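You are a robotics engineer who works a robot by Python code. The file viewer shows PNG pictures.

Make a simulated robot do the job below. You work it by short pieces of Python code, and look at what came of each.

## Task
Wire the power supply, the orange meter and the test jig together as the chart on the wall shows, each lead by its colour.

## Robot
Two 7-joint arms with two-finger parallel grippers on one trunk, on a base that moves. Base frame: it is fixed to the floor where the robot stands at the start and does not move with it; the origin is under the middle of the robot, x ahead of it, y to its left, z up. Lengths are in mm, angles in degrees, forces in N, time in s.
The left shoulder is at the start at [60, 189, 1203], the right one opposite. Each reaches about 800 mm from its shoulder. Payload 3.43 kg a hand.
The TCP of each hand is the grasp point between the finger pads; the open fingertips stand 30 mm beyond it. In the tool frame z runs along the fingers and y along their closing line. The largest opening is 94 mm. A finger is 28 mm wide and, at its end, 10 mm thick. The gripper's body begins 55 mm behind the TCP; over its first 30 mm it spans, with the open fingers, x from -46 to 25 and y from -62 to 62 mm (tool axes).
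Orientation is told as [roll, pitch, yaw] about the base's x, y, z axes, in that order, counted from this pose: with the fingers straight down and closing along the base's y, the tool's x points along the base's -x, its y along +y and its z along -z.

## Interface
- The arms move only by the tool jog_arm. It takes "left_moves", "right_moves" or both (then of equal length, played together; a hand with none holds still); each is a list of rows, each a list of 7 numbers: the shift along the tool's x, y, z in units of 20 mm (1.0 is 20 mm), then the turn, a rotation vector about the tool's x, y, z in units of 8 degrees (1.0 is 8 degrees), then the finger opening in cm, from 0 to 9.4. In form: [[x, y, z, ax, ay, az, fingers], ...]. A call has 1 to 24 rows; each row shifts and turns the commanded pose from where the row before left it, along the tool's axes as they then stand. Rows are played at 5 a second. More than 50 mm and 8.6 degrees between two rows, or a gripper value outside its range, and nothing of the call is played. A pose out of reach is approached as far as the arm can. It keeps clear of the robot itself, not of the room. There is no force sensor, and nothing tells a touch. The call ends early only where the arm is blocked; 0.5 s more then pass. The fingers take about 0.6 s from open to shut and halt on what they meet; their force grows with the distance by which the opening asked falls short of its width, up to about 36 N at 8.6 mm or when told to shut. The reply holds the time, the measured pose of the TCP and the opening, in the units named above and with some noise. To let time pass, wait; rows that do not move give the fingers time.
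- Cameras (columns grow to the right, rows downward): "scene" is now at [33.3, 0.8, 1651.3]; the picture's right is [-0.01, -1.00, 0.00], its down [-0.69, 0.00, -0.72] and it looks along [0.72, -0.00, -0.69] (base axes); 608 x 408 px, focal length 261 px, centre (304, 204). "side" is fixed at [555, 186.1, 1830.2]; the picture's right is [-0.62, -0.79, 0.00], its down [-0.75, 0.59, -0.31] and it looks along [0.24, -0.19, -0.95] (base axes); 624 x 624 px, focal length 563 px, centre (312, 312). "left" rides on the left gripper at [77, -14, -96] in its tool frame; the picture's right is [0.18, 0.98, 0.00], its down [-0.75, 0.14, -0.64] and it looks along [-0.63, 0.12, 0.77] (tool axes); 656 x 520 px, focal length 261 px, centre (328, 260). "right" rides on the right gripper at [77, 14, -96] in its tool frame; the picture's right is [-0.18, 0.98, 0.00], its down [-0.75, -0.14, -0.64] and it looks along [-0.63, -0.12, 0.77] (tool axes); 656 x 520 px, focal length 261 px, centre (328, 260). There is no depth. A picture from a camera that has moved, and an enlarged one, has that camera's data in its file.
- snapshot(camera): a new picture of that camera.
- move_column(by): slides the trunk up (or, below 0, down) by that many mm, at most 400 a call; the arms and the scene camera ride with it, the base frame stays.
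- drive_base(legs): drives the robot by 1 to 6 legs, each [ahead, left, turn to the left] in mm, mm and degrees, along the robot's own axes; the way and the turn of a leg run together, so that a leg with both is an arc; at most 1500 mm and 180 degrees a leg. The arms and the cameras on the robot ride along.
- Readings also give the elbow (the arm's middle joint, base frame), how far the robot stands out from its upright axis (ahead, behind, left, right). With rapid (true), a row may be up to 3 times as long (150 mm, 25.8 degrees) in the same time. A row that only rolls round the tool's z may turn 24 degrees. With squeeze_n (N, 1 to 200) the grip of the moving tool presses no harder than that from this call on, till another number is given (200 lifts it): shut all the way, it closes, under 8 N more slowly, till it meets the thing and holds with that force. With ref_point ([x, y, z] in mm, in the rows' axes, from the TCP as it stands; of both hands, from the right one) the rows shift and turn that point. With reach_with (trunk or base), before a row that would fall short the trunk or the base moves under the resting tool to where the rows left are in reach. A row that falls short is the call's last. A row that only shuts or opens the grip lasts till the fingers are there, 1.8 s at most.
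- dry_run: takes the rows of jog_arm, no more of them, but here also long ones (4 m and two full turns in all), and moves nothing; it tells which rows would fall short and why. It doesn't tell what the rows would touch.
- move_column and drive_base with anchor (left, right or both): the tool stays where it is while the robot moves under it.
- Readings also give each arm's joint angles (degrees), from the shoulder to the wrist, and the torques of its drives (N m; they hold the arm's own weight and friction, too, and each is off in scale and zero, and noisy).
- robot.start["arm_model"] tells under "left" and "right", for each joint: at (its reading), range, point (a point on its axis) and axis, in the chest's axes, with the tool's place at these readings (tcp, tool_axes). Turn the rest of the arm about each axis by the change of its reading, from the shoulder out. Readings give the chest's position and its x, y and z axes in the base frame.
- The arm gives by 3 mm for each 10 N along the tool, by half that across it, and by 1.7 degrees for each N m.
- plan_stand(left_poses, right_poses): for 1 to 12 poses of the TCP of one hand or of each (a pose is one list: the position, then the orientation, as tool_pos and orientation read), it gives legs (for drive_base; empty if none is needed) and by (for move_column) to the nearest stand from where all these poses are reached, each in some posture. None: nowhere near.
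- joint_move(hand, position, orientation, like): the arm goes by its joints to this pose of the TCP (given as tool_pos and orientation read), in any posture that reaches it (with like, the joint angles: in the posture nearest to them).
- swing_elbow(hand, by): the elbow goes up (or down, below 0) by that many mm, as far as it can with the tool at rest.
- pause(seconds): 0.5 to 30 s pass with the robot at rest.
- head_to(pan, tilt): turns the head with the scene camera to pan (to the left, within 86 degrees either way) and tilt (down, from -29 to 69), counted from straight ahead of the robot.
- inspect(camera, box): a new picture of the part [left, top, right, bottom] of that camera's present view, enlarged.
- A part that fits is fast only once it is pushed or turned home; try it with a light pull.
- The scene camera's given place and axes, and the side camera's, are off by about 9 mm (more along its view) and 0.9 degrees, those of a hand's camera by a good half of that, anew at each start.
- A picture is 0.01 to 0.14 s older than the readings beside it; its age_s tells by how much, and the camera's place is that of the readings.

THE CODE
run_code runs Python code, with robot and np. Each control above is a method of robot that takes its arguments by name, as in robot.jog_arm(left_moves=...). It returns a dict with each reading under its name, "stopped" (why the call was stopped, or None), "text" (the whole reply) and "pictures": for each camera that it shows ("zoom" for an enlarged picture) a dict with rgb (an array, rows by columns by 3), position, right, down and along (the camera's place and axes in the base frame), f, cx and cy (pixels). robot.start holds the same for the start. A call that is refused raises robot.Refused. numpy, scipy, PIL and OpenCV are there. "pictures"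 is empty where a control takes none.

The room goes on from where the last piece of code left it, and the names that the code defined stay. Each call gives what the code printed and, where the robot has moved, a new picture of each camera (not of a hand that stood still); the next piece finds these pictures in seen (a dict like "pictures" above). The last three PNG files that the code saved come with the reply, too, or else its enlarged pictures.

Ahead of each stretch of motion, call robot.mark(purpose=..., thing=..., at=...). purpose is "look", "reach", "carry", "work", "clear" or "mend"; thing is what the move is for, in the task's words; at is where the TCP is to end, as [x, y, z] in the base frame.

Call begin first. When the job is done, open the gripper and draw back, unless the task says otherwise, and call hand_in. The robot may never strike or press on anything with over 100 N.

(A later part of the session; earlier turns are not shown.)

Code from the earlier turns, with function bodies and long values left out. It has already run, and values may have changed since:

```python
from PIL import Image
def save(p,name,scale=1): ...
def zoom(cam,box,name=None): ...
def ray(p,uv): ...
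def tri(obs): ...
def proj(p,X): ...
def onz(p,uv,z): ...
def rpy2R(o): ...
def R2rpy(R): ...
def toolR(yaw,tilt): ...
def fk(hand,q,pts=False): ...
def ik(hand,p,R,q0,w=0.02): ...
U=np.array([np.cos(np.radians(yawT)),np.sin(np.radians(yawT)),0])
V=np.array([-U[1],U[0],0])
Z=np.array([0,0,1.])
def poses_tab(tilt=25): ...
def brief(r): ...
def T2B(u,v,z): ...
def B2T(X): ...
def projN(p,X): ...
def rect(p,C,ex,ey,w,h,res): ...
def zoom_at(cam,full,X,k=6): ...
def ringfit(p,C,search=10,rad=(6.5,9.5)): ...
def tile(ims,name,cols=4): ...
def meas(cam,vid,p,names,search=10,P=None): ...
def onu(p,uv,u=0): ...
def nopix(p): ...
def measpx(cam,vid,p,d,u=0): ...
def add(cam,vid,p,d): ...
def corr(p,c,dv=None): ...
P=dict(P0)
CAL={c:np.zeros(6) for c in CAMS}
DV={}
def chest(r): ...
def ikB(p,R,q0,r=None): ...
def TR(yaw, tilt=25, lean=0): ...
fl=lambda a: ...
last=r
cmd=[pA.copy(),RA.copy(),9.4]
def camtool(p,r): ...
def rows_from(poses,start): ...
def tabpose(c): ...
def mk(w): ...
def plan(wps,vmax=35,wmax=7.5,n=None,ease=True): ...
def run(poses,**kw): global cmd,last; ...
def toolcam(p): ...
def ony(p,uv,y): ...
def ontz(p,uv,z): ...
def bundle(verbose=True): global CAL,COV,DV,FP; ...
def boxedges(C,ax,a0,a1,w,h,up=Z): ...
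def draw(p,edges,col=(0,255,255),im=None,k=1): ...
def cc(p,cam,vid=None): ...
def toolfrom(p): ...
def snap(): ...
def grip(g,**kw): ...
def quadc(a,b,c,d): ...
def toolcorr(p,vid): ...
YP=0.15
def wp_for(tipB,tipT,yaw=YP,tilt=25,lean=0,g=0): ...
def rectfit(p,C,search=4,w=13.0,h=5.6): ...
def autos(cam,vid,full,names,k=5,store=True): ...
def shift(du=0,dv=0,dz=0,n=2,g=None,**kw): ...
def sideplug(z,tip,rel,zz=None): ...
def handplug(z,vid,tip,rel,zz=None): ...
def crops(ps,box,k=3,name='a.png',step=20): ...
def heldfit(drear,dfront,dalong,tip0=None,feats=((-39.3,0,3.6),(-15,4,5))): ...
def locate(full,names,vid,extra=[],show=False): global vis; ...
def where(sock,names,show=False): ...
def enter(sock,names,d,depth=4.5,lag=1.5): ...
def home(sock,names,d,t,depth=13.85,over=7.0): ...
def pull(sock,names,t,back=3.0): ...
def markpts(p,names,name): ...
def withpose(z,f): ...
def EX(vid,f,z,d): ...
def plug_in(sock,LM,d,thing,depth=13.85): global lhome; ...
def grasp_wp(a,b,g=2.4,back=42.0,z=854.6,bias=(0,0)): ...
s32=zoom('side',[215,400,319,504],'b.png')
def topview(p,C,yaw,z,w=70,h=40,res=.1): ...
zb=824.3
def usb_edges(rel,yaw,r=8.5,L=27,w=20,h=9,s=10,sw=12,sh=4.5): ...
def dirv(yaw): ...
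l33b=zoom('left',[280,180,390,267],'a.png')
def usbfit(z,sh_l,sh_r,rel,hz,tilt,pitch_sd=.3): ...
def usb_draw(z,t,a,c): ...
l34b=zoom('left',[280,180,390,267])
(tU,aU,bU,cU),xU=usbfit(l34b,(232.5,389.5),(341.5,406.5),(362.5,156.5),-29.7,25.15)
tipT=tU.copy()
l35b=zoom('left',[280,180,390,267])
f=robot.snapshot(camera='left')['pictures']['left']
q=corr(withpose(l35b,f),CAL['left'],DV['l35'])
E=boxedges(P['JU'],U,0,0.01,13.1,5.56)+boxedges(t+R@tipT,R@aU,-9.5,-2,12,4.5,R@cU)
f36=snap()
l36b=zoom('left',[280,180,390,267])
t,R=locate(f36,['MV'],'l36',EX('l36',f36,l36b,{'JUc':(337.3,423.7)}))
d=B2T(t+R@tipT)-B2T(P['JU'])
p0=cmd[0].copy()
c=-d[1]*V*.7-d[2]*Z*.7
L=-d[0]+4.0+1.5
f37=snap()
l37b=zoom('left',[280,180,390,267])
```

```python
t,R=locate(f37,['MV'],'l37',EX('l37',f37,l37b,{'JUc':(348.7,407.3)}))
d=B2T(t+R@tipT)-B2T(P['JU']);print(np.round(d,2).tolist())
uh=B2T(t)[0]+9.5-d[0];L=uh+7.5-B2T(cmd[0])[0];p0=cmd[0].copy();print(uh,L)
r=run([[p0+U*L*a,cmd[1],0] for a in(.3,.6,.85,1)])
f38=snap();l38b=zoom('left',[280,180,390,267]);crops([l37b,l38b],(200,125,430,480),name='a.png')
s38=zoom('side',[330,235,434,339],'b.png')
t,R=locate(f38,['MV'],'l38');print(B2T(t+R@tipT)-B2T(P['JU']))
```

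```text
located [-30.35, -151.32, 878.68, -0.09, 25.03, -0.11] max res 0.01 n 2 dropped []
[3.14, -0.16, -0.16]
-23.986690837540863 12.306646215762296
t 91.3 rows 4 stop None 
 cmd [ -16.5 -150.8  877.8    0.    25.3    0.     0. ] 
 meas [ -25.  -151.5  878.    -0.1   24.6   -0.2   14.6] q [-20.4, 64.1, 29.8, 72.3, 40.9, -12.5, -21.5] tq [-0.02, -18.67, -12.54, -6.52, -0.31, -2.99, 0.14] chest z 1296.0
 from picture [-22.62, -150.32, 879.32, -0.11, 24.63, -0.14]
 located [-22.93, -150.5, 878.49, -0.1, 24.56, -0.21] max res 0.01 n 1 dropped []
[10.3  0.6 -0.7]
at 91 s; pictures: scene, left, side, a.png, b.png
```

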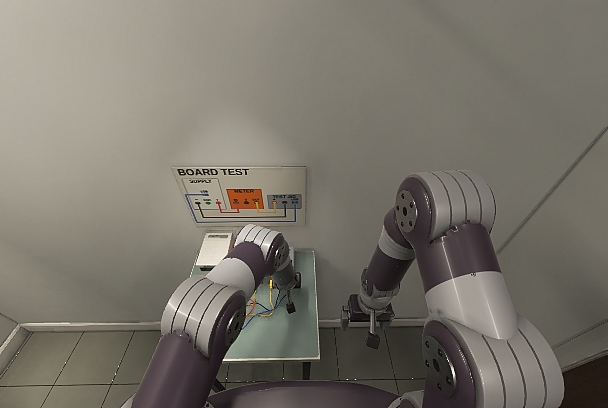

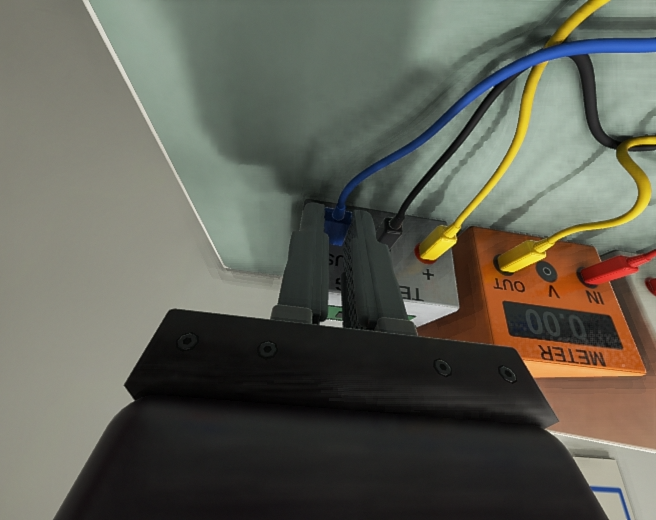

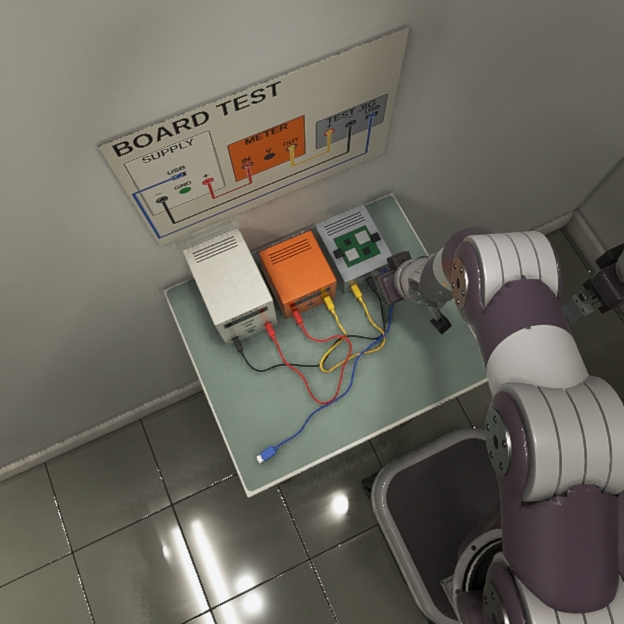

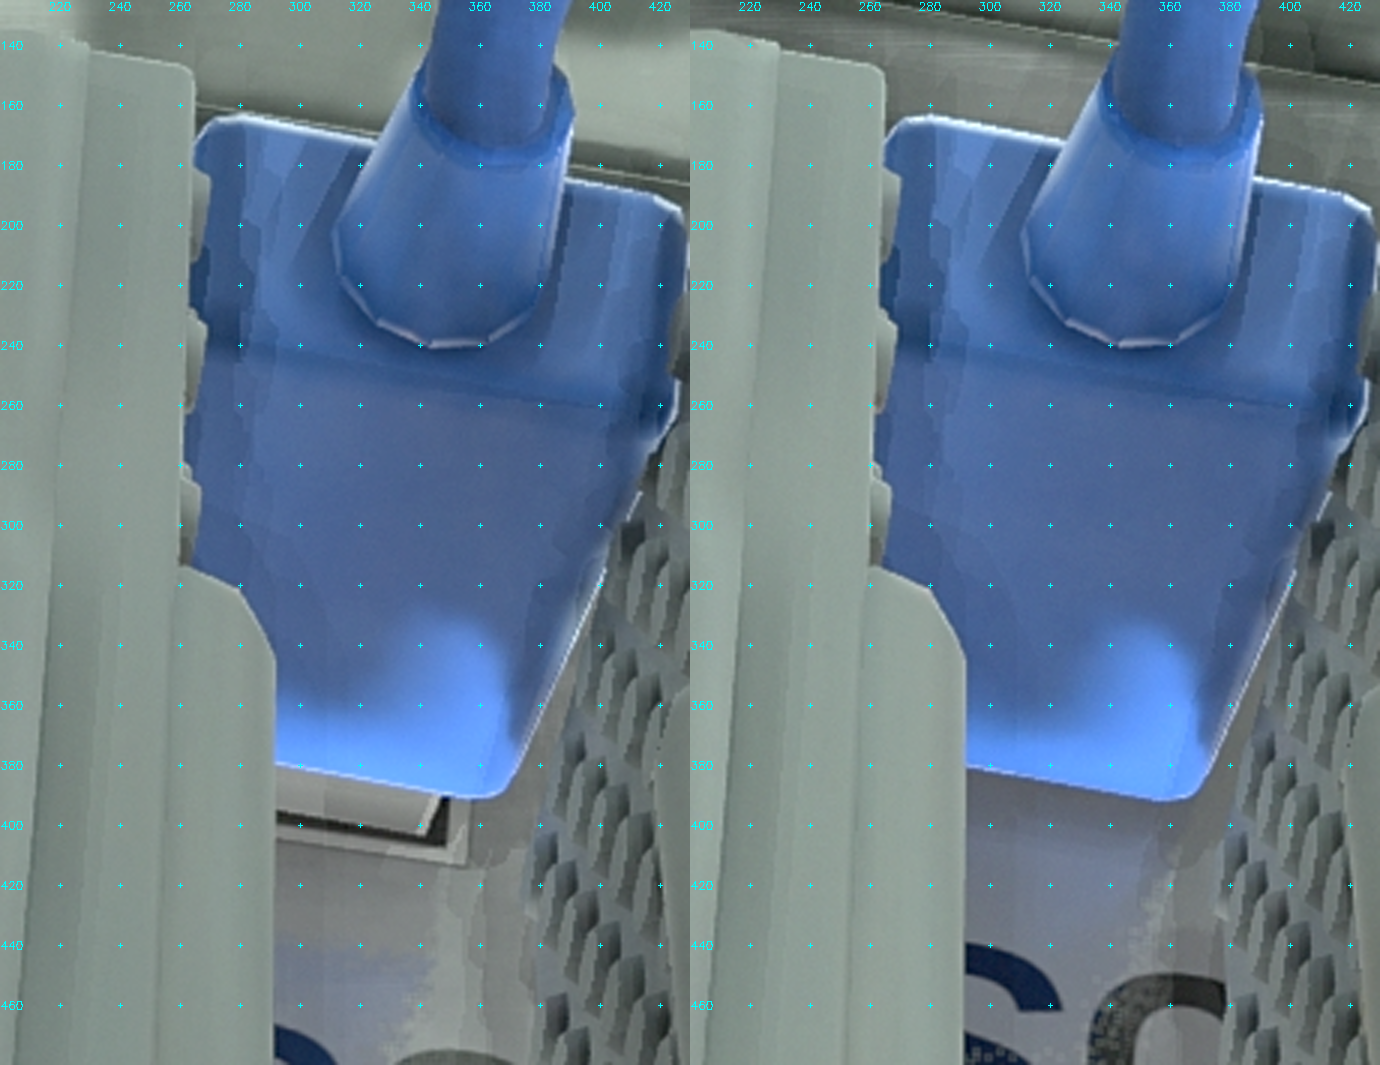

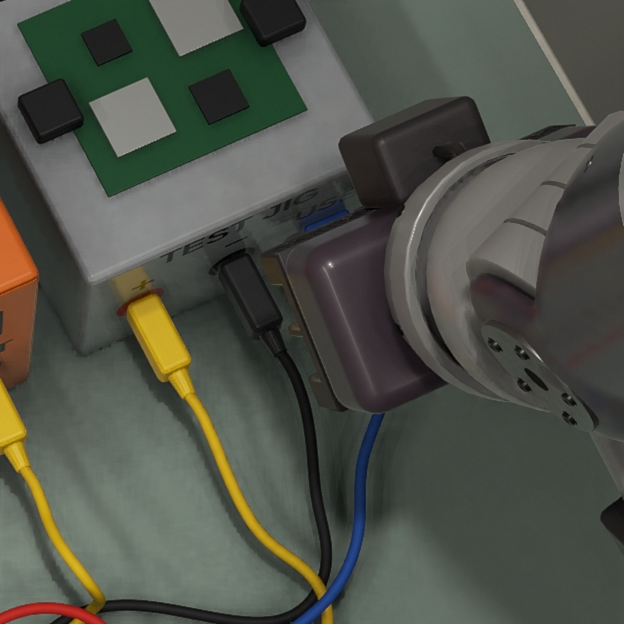

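```python
r=shift(du=2.0,n=1)
l39b=zoom('left',[280,180,390,267])
p0=cmd[0].copy();L=(-23.7-.4-3.4)-B2T(cmd[0])[0]
r=run([[p0+U*L*a,cmd[1],0] for a in(.45,.85,1)])
l40b=zoom('left',[280,180,390,267]);crops([l38b,l39b,l40b],(270,110,430,480),name='a.png')
s40=zoom('side',[215,400,319,504]);
Image.fromarray(np.hstack([topview(cc(s40,'side'),P['bL_rel'],90,zb),topview(cc(s32,'side'),P['bL_rel'],90,zb)])).save('b.png')
sW=zoom('side',[210,270,420,480],'c.png')
```

```text
t 91.7 rows 1 stop None 
 cmd [ -14.5 -150.8  877.8    0.    25.3    0.     0. ] 
 meas [ -24.9 -151.5  878.1   -0.    24.4   -0.1   14.6] q [-20.5, 64.6, 28.9, 72.6, 42.0, -12.3, -22.5] tq [0.44, -19.05, -13.85, -8.18, -0.46, -3.16, 0.12] chest z 1296.0
t 92.7 rows 3 stop None 
 cmd [ -27.5 -150.8  877.8    0.    25.3    0.     0. ] 
 meas [ -25.  -151.1  877.1    0.2   25.8   -0.1   14.6] q [-21.0, 62.5, 32.6, 72.0, 38.4, -14.5, -18.3] tq [-3.9, -14.37, -6.14, -0.66, -0.25, 0.21, 0.15] chest z 1295.6
at 93 s; pictures: scene, right, side, a.png, b.png, c.png
```

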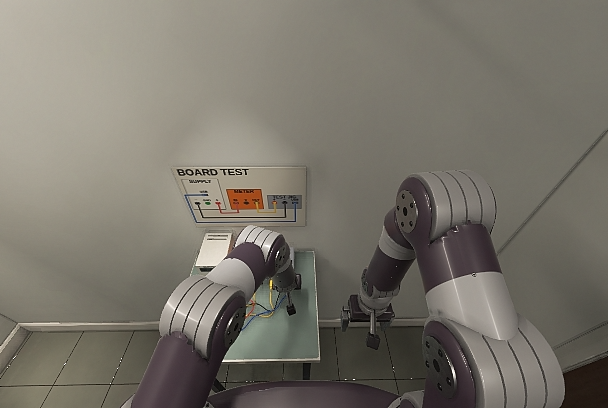

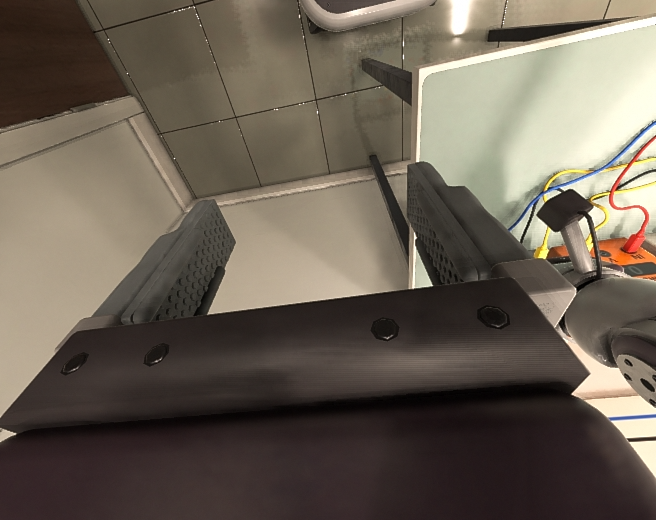

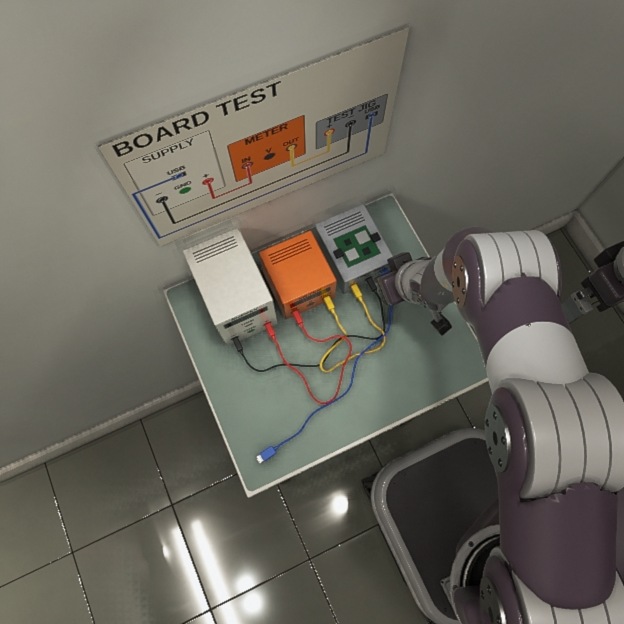

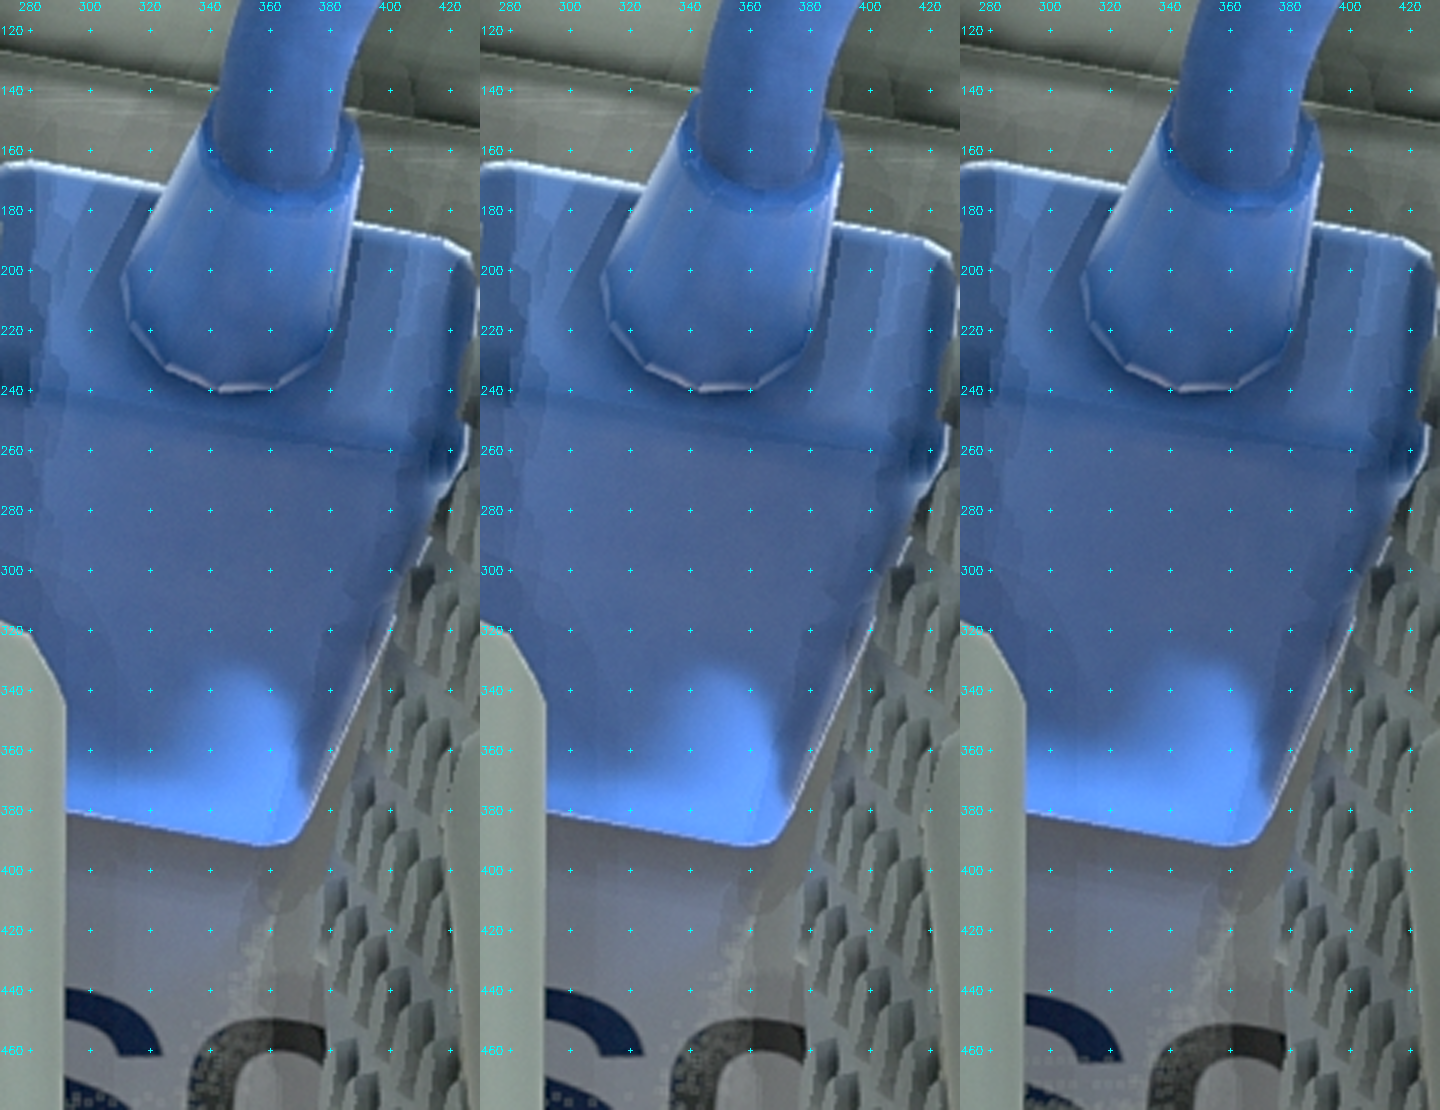

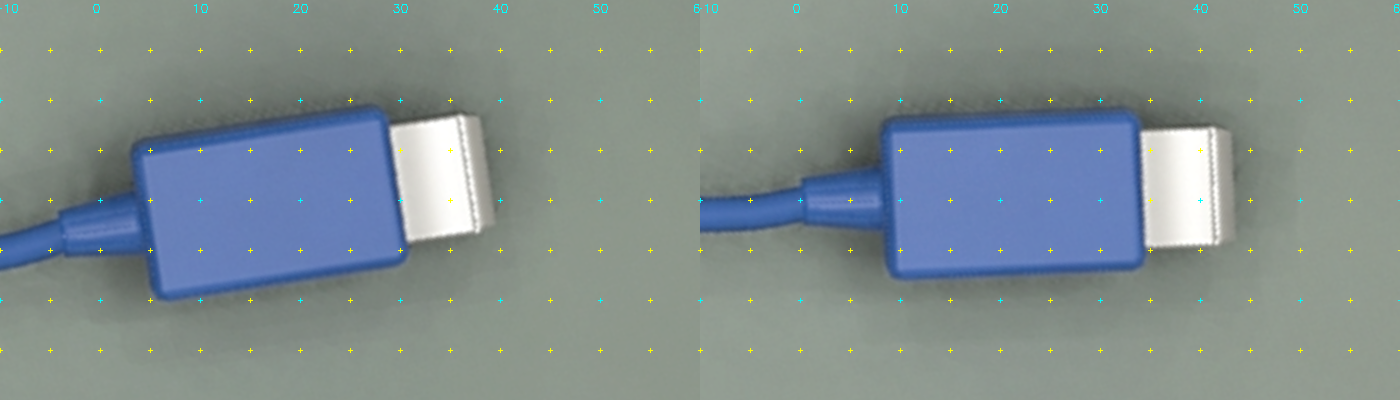

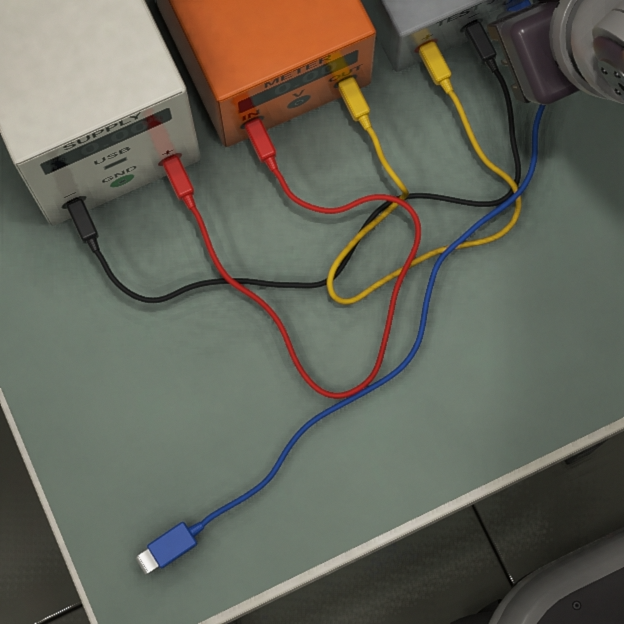

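```python
yb=98.4
tipL=T2B(-209.6,203.5,823.8)
g=B2T(tipL-37.2*dirv(yb))
G=np.array([g[0]-.3,g[1]-.2,853.9,yb,25,0,2.9]);print(G)
robot.mark(purpose='clear',thing='blue lead, right plug',at=fl(T2B(-42,-151,902)))
r=grip(2.2)
robot.mark(purpose='reach',thing='blue lead, left plug',at=fl(T2B(*G[:3])))
poses,rows=plan([(-42,-150,902,1,25,0,2.2),(-105,-70,932,18,25,0,2.5),(-175,80,925,62,25,0,2.9),(G[0]+3,G[1]-12,888,G[3]-6,25,0,2.9),(G[0],G[1]-2,868,G[3],25,0,2.9),G],vmax=28)
print(len(rows),robot.dry_run(left_moves=rows)['text'])
r=run(poses);full41=snap()
l41b=zoom('left',[280,180,390,267]);crops([l33b,l41b],(200,125,430,420),name='a.png')
cJ2=zoom('scene',[225,240,326,308],'b.png')
```

```text
[-204.5  166.5  853.9   98.4   25.     0.     2.9]
t 93.6 rows 1 stop None 
 cmd [ -27.5 -150.8  877.8    0.    25.3    0.     2.2] 
 meas [ -27.9 -151.6  879.    -0.    25.1   -0.1   21.6] q [-21.0, 62.7, 32.1, 72.4, 39.0, -14.0, -18.9] tq [-2.11, -15.42, -7.89, -2.61, -0.26, -0.66, 0.14] chest z 1295.4
18 every row is in reach
t 97.6 rows 18 stop None 
 cmd [-204.5  166.5  853.9   98.4   25.     0.     2.9] 
 meas [-204.8  166.   854.    98.3   25.2    0.    28.6] q [17.6, 58.5, 41.6, 83.6, 73.1, -26.0, 8.5] tq [-2.21, -12.93, -6.46, -0.79, -0.19, -0.63, 0.17] chest z 1290.5
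 from picture [-202.77, 168.93, 853.35, 98.31, 25.09, -0.02]
at 98 s; pictures: scene, left, side, a.png, b.png
```

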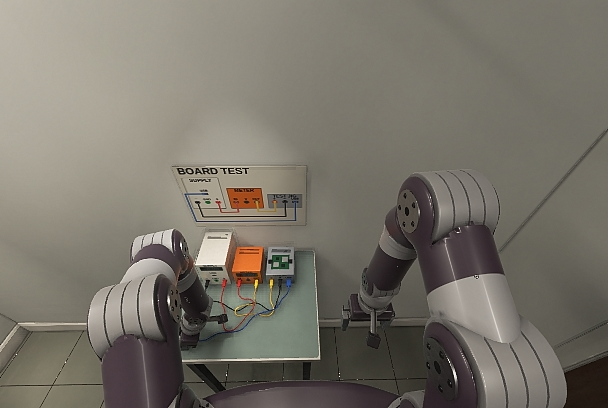

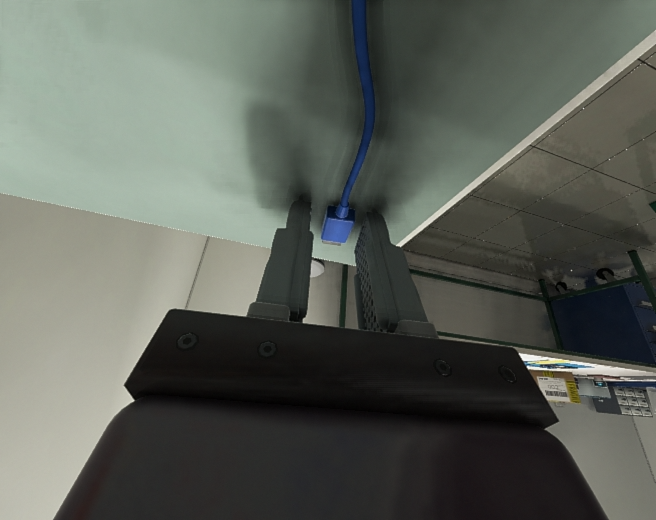

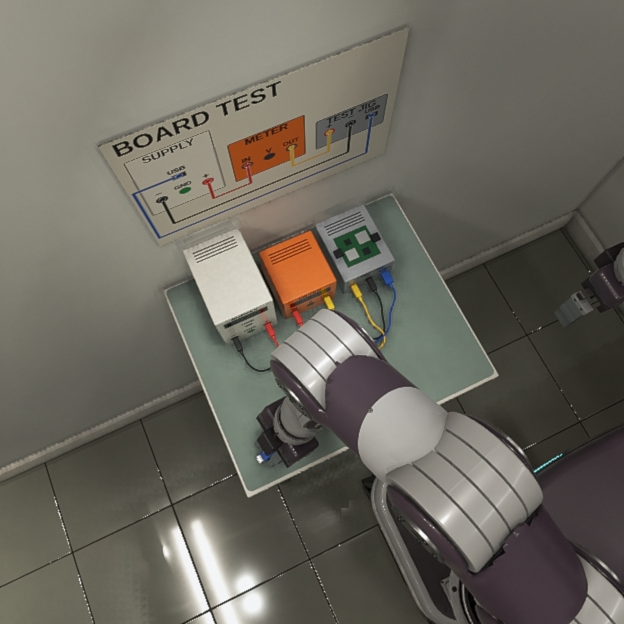

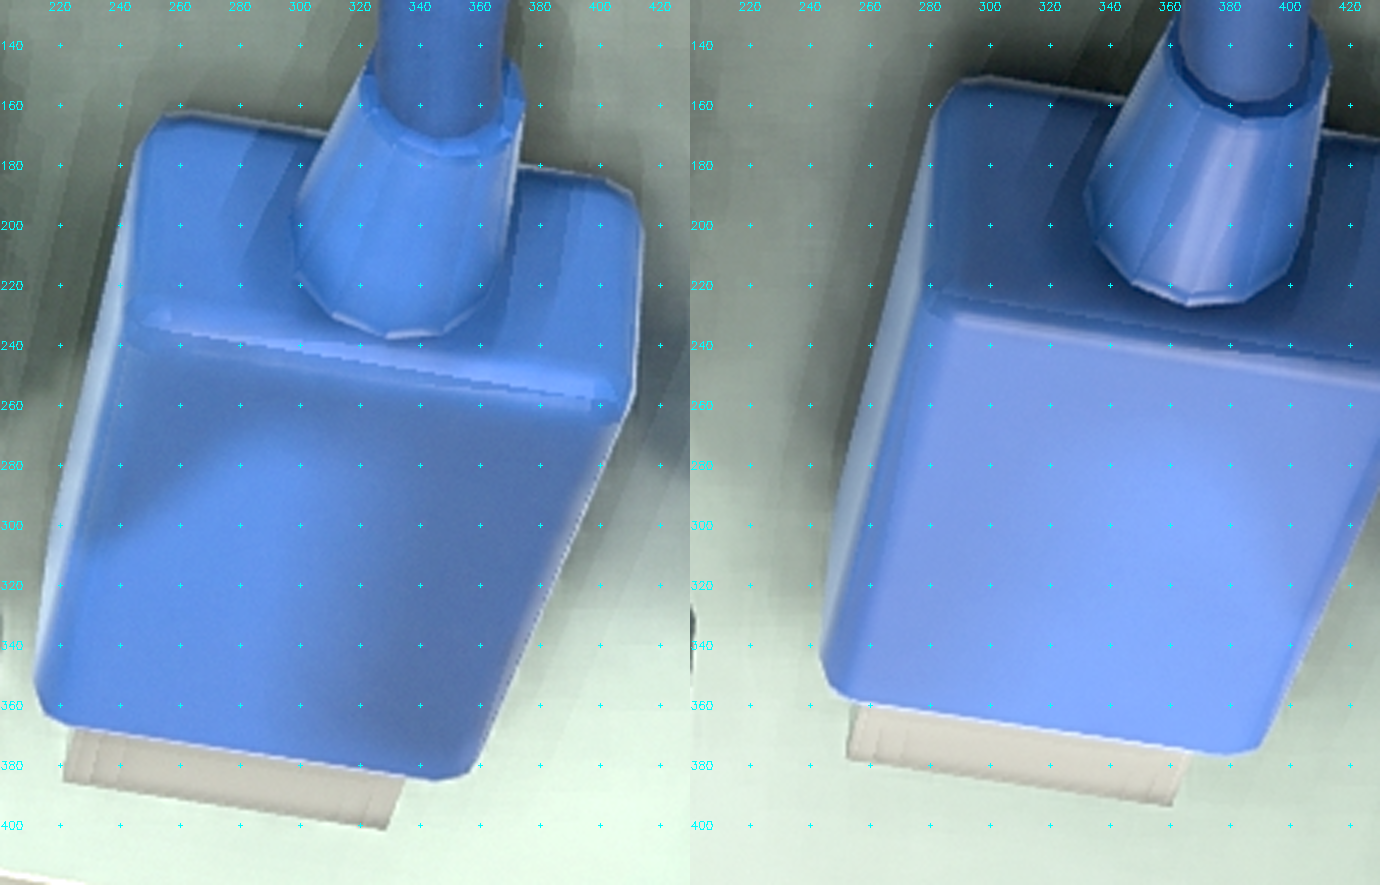

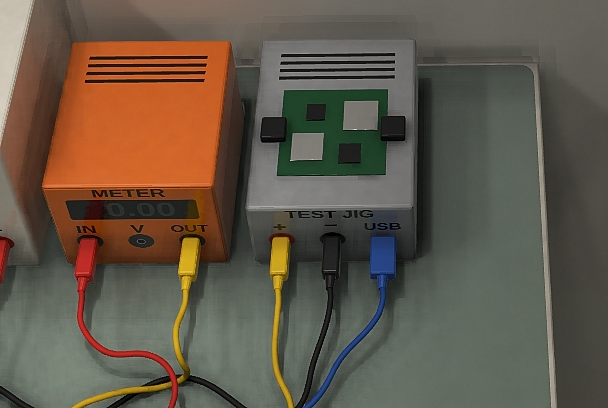

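```python
(tV,aV,bV,cV),xV=usbfit(l41b,(252.5,377.5),(361.5,394),(386.5,141),-29.9,25.1)
db=xV[0]-38.0;dy=xV[1]-.4
p0=cmd[0].copy();mv=dirv(yb)*db+np.cross(Z,dirv(yb))*dy*.8;print(db,dy)
r=run([[p0+mv*.7,cmd[1],2.7],[p0+mv,cmd[1],2.3],[p0+mv,cmd[1],2.0],[p0+mv,cmd[1],0]])
if r['left_finger_gap']>16.5: r=grip(0)
l42b=zoom('left',[280,180,390,267]);crops([l34b,l42b],(200,125,430,420),name='a.png')
s42=zoom('side',[215,400,319,504],'b.png')
```

```text
along,y,up,pitch,yaw [35.93, 2.24, -30.01, -0.1, 0.5] res [0.2, 0.5, -0.3, -0.1, 0.1, -0.2, -0.2, -0.3]
-2.0682478051410556 1.843325518094861
t 98.8 rows 4 stop None 
 cmd [-205.6  164.2  853.9   98.4   25.     0.     0. ] 
 meas [-204.4  166.7  854.1   98.4   25.1    0.2   14.7] q [17.4, 58.3, 41.8, 83.8, 73.1, -26.0, 8.7] tq [-1.7, -12.38, -6.1, -0.43, -0.04, -0.6, 0.07] chest z 1290.5
at 99 s; pictures: scene, left, side, a.png, b.png
```

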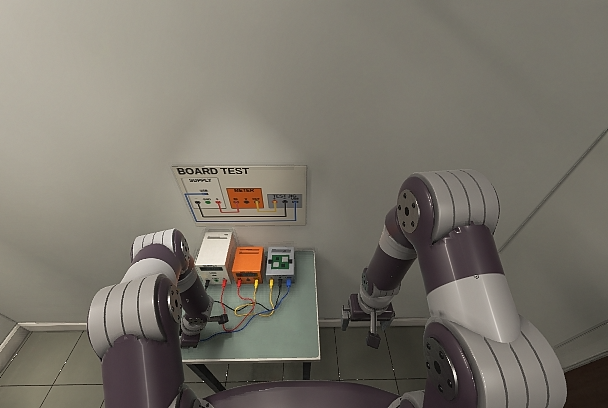

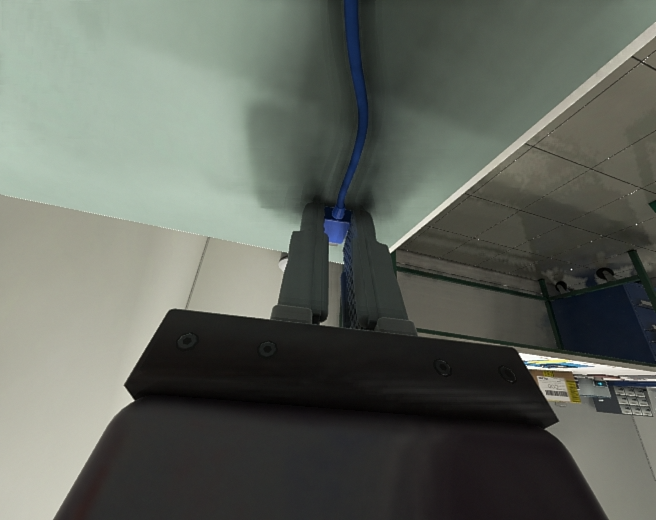

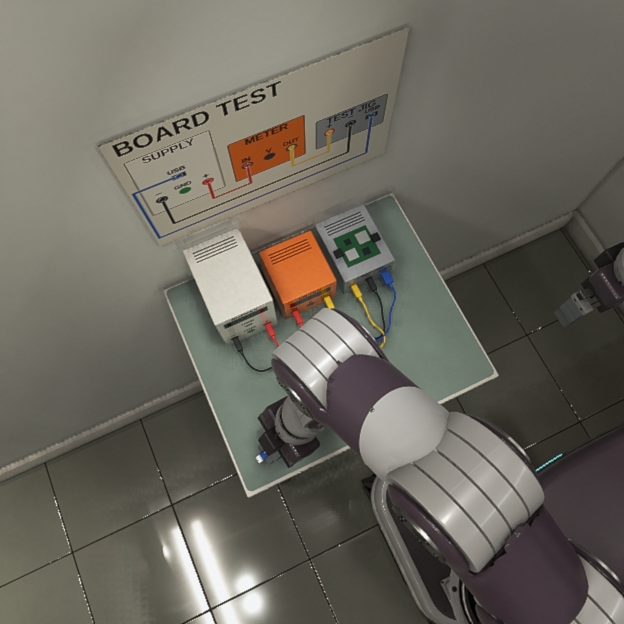

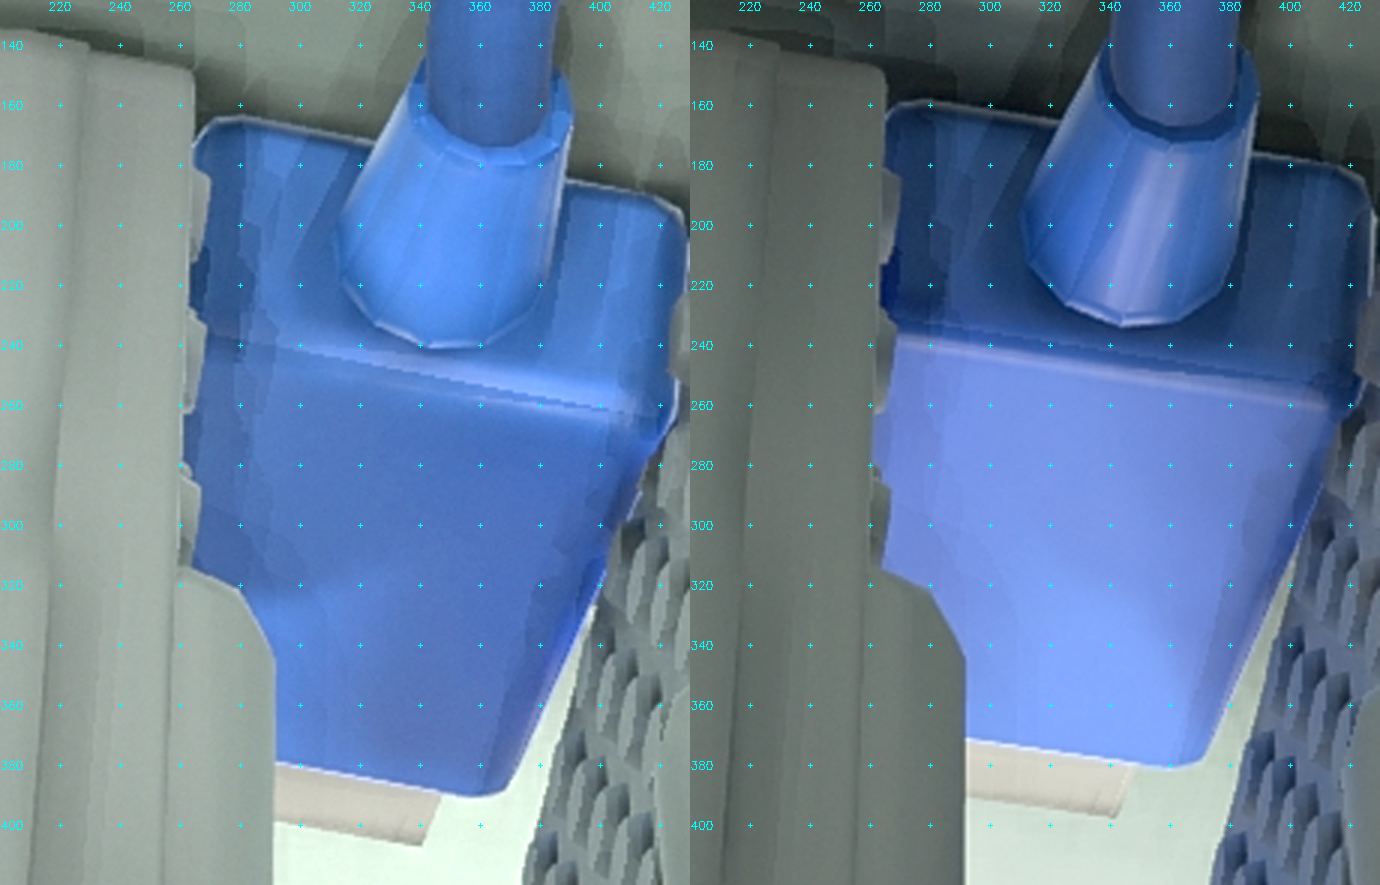

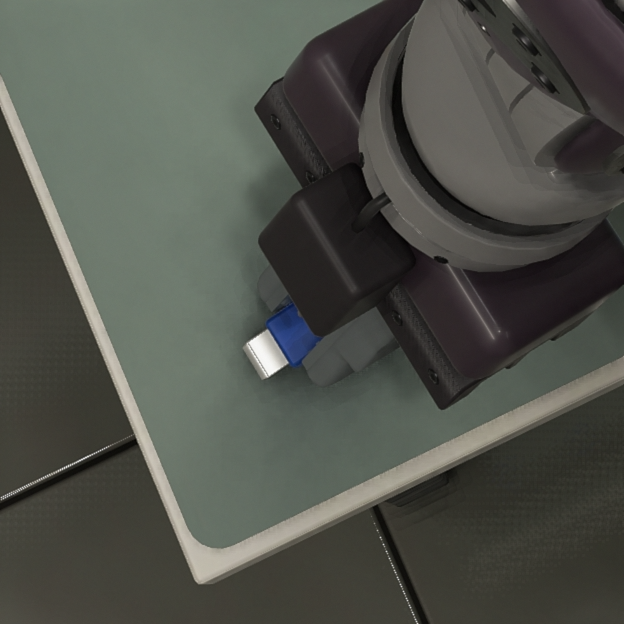

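```python
(tU,aU,bU,cU),xU=usbfit(l42b,(233.3,382),(342.5,397.5),(362,149),-29.9,25.1)
tipT=tU.copy();print(tipT)
pre=wp_for(P['SU']-5*U,tipT,yaw=YP-xU[4]*.5,tilt=25.35);print(pre)
robot.mark(purpose='carry',thing='blue lead, to supply USB',at=fl(T2B(*wp_for(P['SU']+9.5*U,tipT)[:3])))
poses,rows=plan([(-200,156,882,90,25,0,0),(-140,128,925,45,25,0,0),(pre[0]-20,pre[1]+1,pre[2]+3,pre[3]+4,pre[4],0,0),pre],vmax=26)
print(len(rows),robot.dry_run(left_moves=rows)['text'])
r=run(poses)
f43=snap()
l43b=zoom('left',[280,180,390,267]);crops([l42b,l43b],(200,125,430,480),name='a.png')
crops([l43b],(270,360,400,460),k=5,name='b.png',step=10)
t,R=locate(f43,['MV'],'l43',show=True)
```

```text
along,y,up,pitch,yaw [37.52, 0.38, -30.03, -0.14, 0.45] res [0.5, 0.2, -0.5, 0.3, 0.0, -0.4, -0.3, -0.5]
[-21.2   0.4  43.1]
[-39.1 121.4 917.4  -0.1  25.4   0.    0. ]
15 every row is in reach
t 102.3 rows 15 stop None 
 cmd [-39.1 121.4 917.4  -0.1  25.4   0.    0. ] 
 meas [-39.8 121.8 917.9   0.1  25.2   0.3  14.7] q [20.5, 51.5, 36.6, 79.4, -36.1, -14.2, 16.6] tq [-2.12, -14.78, -7.95, -2.25, -0.11, -0.71, 0.1] chest z 1290.5
 from picture [-39.05, 123.77, 917.32, 0.15, 25.0, 0.19]
 located [-39.14, 123.14, 917.55, 0.09, 25.01, 0.14] max res 0.0 n 1 dropped []
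at 102 s; pictures: scene, left, side, a.png, b.png, v.png
```

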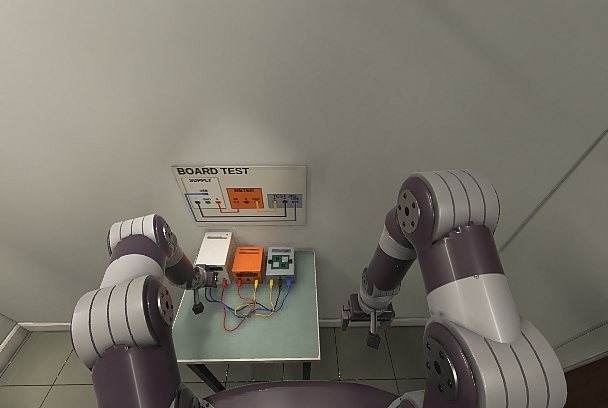

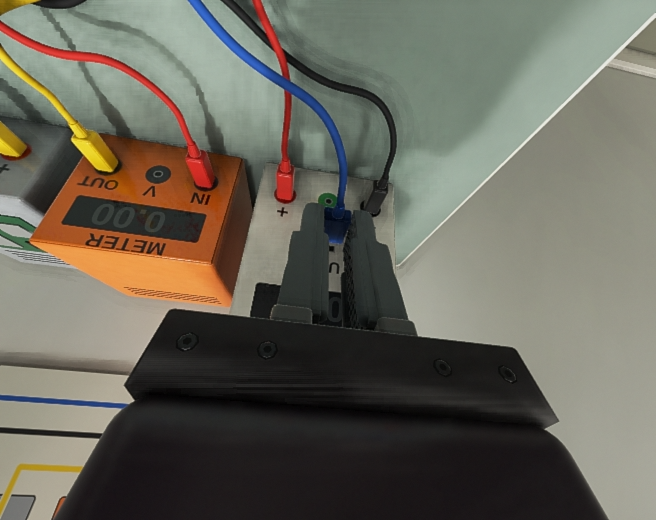

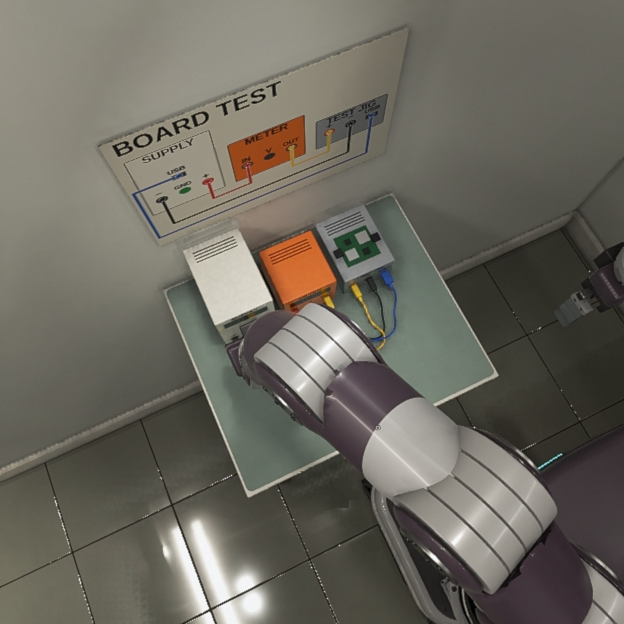

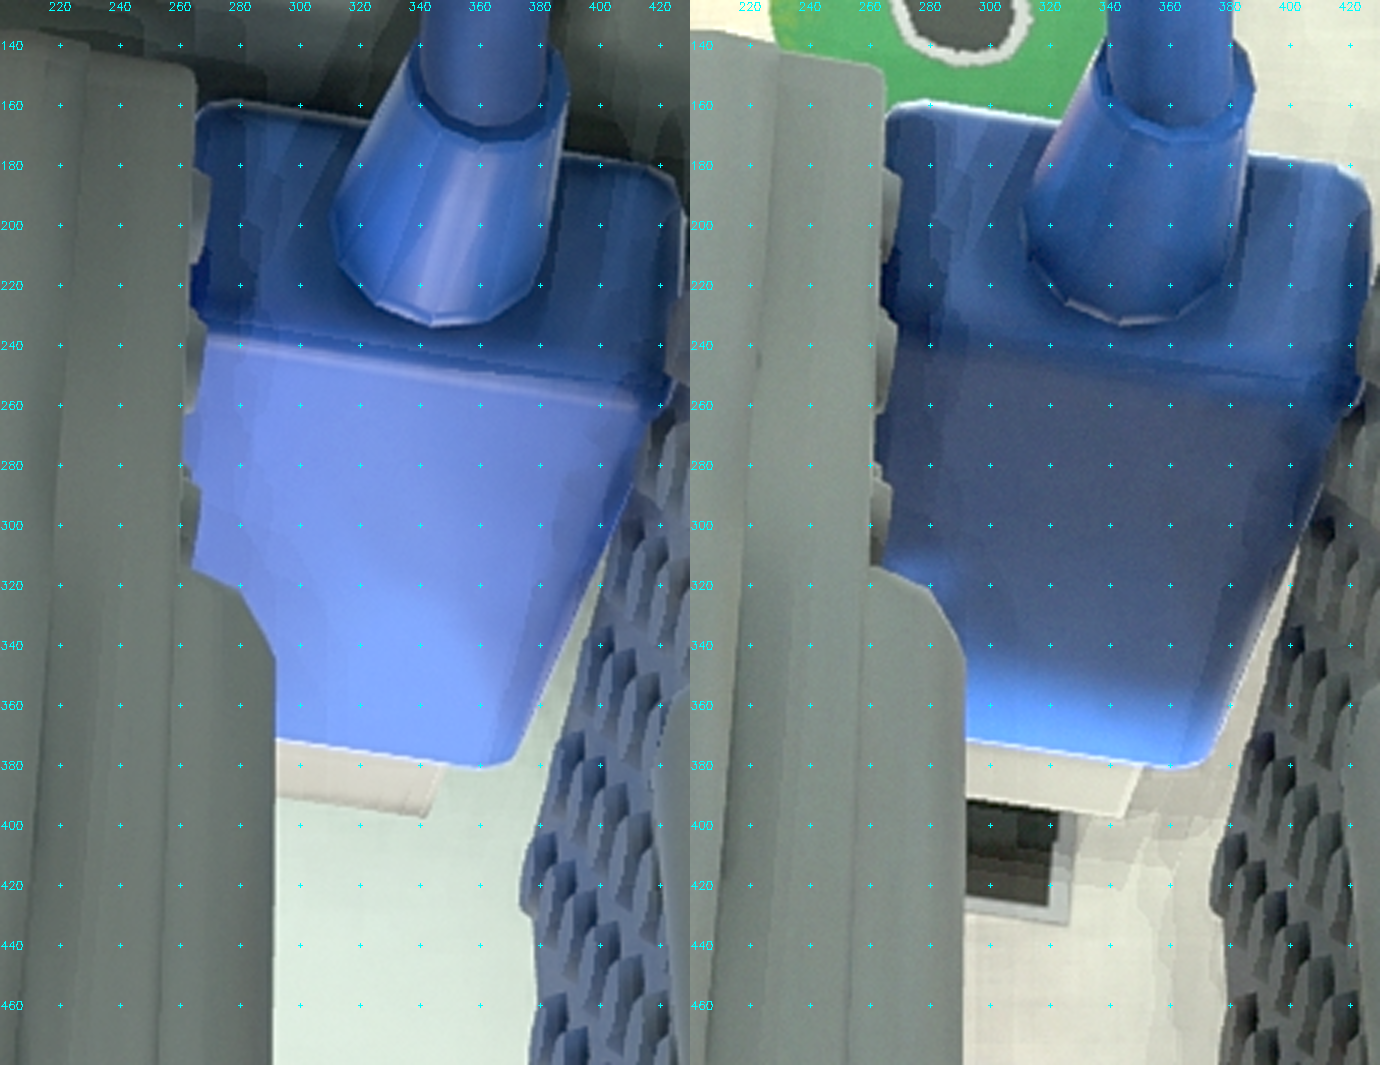

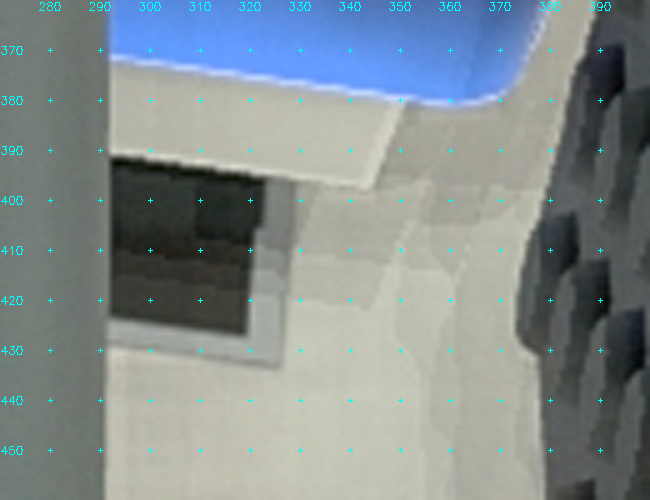

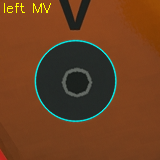

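```python
(tU,aU,bU,cU),xU=usbfit(l43b,(235.3,383),(344.5,397.5),(361.5,149),-29.9,25.1);tipT=tU.copy()
t,R=locate(f43,['MV'],'l43',EX('l43',f43,l43b,{'SUc':(319.3,426.7)}))
d=B2T(t+R@tipT)-B2T(P['SU']);print(np.round(d,2).tolist())
robot.mark(purpose='work',thing='blue lead, press into supply USB',at=fl(cmd[0]+U*(9.5-d[0])-V*d[1]))
r=shift(du=-d[0]-1.8,dv=-d[1]*.9,dz=-d[2]*.9,n=2)
f44=snap();l44b=zoom('left',[280,180,390,267]);crops([l43b,l44b],(270,360,400,460),k=5,name='a.png',step=10)
```

```text
along,y,up,pitch,yaw [37.53, 0.62, -30.01, -0.13, 0.83] res [0.5, -0.0, -0.5, 0.5, 0.0, -0.3, -0.2, -0.4]
 located [-38.98, 123.03, 917.82, 0.02, 25.02, 0.27] max res 0.02 n 2 dropped []
[-5.06, 2.04, 0.25]
t 103.1 rows 2 stop None 
 cmd [-35.8 119.6 917.1  -0.1  25.4   0.    0. ] 
 meas [-36.2 120.4 915.1   0.2  25.1   0.3  14.7] q [19.9, 52.3, 36.1, 78.9, -36.1, -13.7, 17.2] tq [-2.43, -14.95, -8.32, -2.37, -0.16, -0.68, 0.17] chest z 1290.5
 from picture [-35.19, 120.41, 917.16, 0.13, 25.02, 0.21]
at 103 s; pictures: scene, left, side, a.png
```

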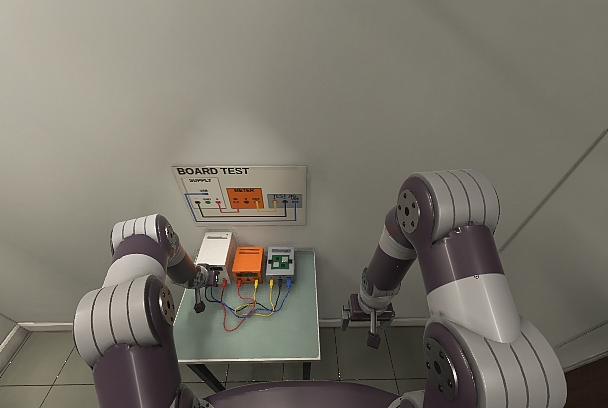

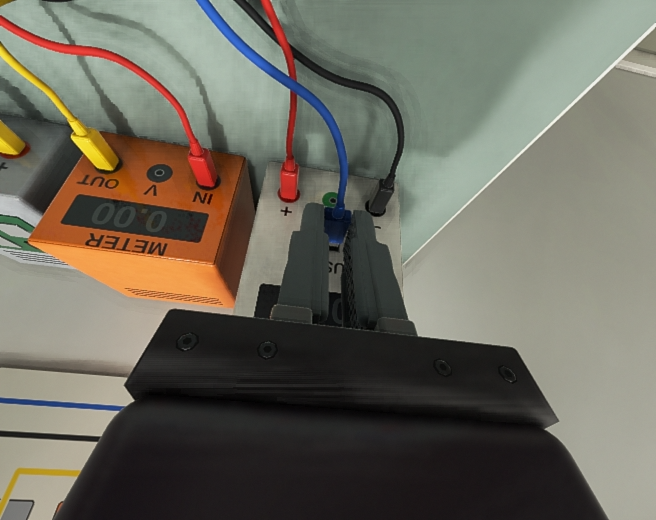

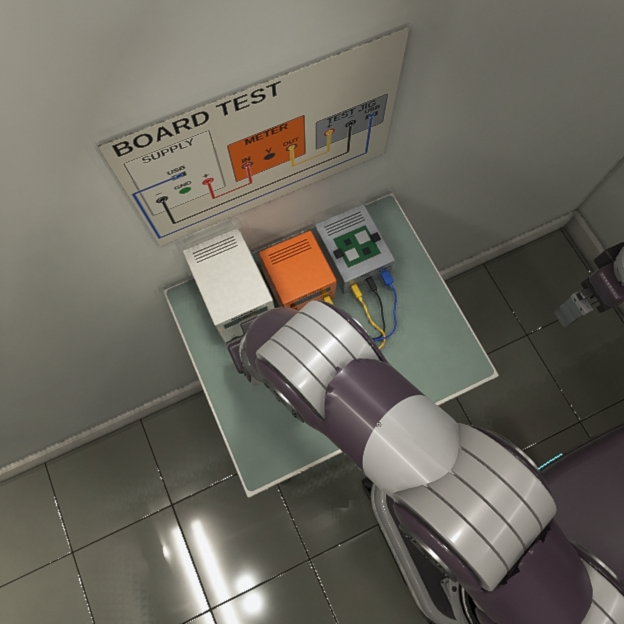

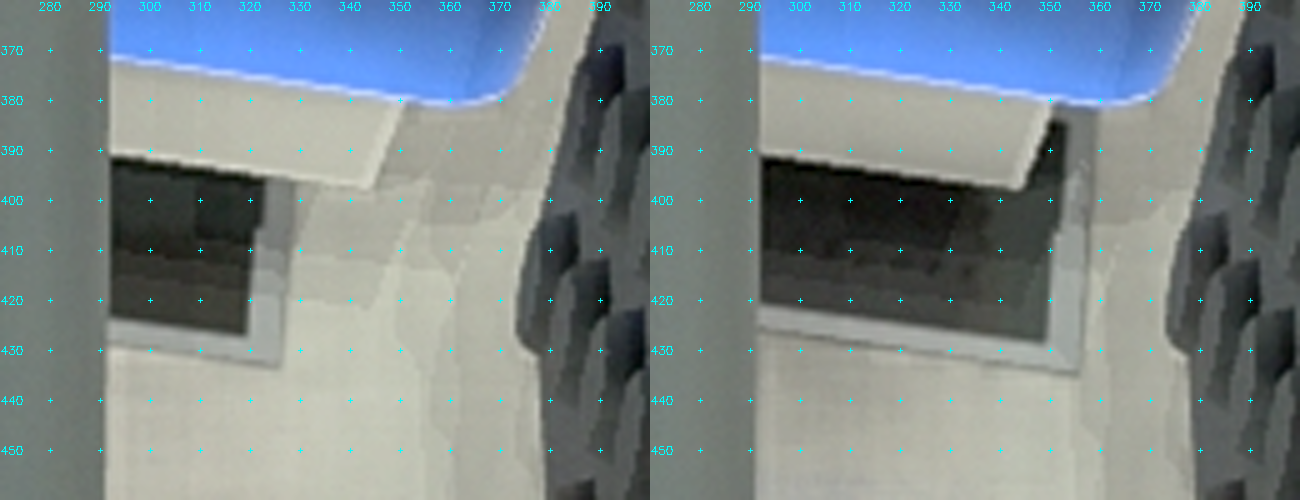

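```python
t,R=locate(f44,['MV'],'l44',EX('l44',f44,l44b,{'SUc':(349.3,428.3)}))
d=B2T(t+R@tipT)-B2T(P['SU']);print(np.round(d,2).tolist())
print(last['text'])
```

```text
located [-35.36, 120.11, 916.37, 0.07, 24.94, 0.29] max res 0.01 n 2 dropped []
[-1.49, -0.84, -1.25]
time: 103.1
left_tool_pos: [815.5, 113.0, 915.1]
left_orientation: [0.3, -25.1, -12.8]
left_finger_gap: 14.7
left_joint angles: [19.9, 52.3, 36.1, 78.9, -36.1, -13.7, 17.2]
left_joint torques: [-2.43, -14.95, -8.32, -2.37, -0.16, -0.68, 0.17]
left_elbow: [637.3, 120.2, 1362.6]
right_tool_pos: [518.1, -315.5, 1047.7]
right_orientation: [-0.1, 0.1, -12.8]
right_finger_gap: 93.8
right_joint angles: [-5.8, 17.5, 31.9, 125.5, -0.5, 5.1, 6.3]
right_joint torques: [0.19, -8.37, -5.95, -0.38, -0.02, 0.14, 0.02]
right_elbow: [458.4, -306.4, 1517.4]
left joints allow a turn about the tool's z of: [300.0, -160.0]
trunk travel left (down, up): [-865.0, 125.0]
robot x, y, heading: [249.4, -88.3, -12.9]
stands out: [531.0, 254.0, 367.0, 263.0]
chest position: [254.5, -86.8, 1290.5]
chest axes: [[0.9748, -0.2231, -0.0017], [0.2231, 0.9748, -0.0005], [0.0018, 0.0001, 1.0]]
head pan, tilt: [-0.3, 43.8]
at 103 s; pictures: 476_zoom.png
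```

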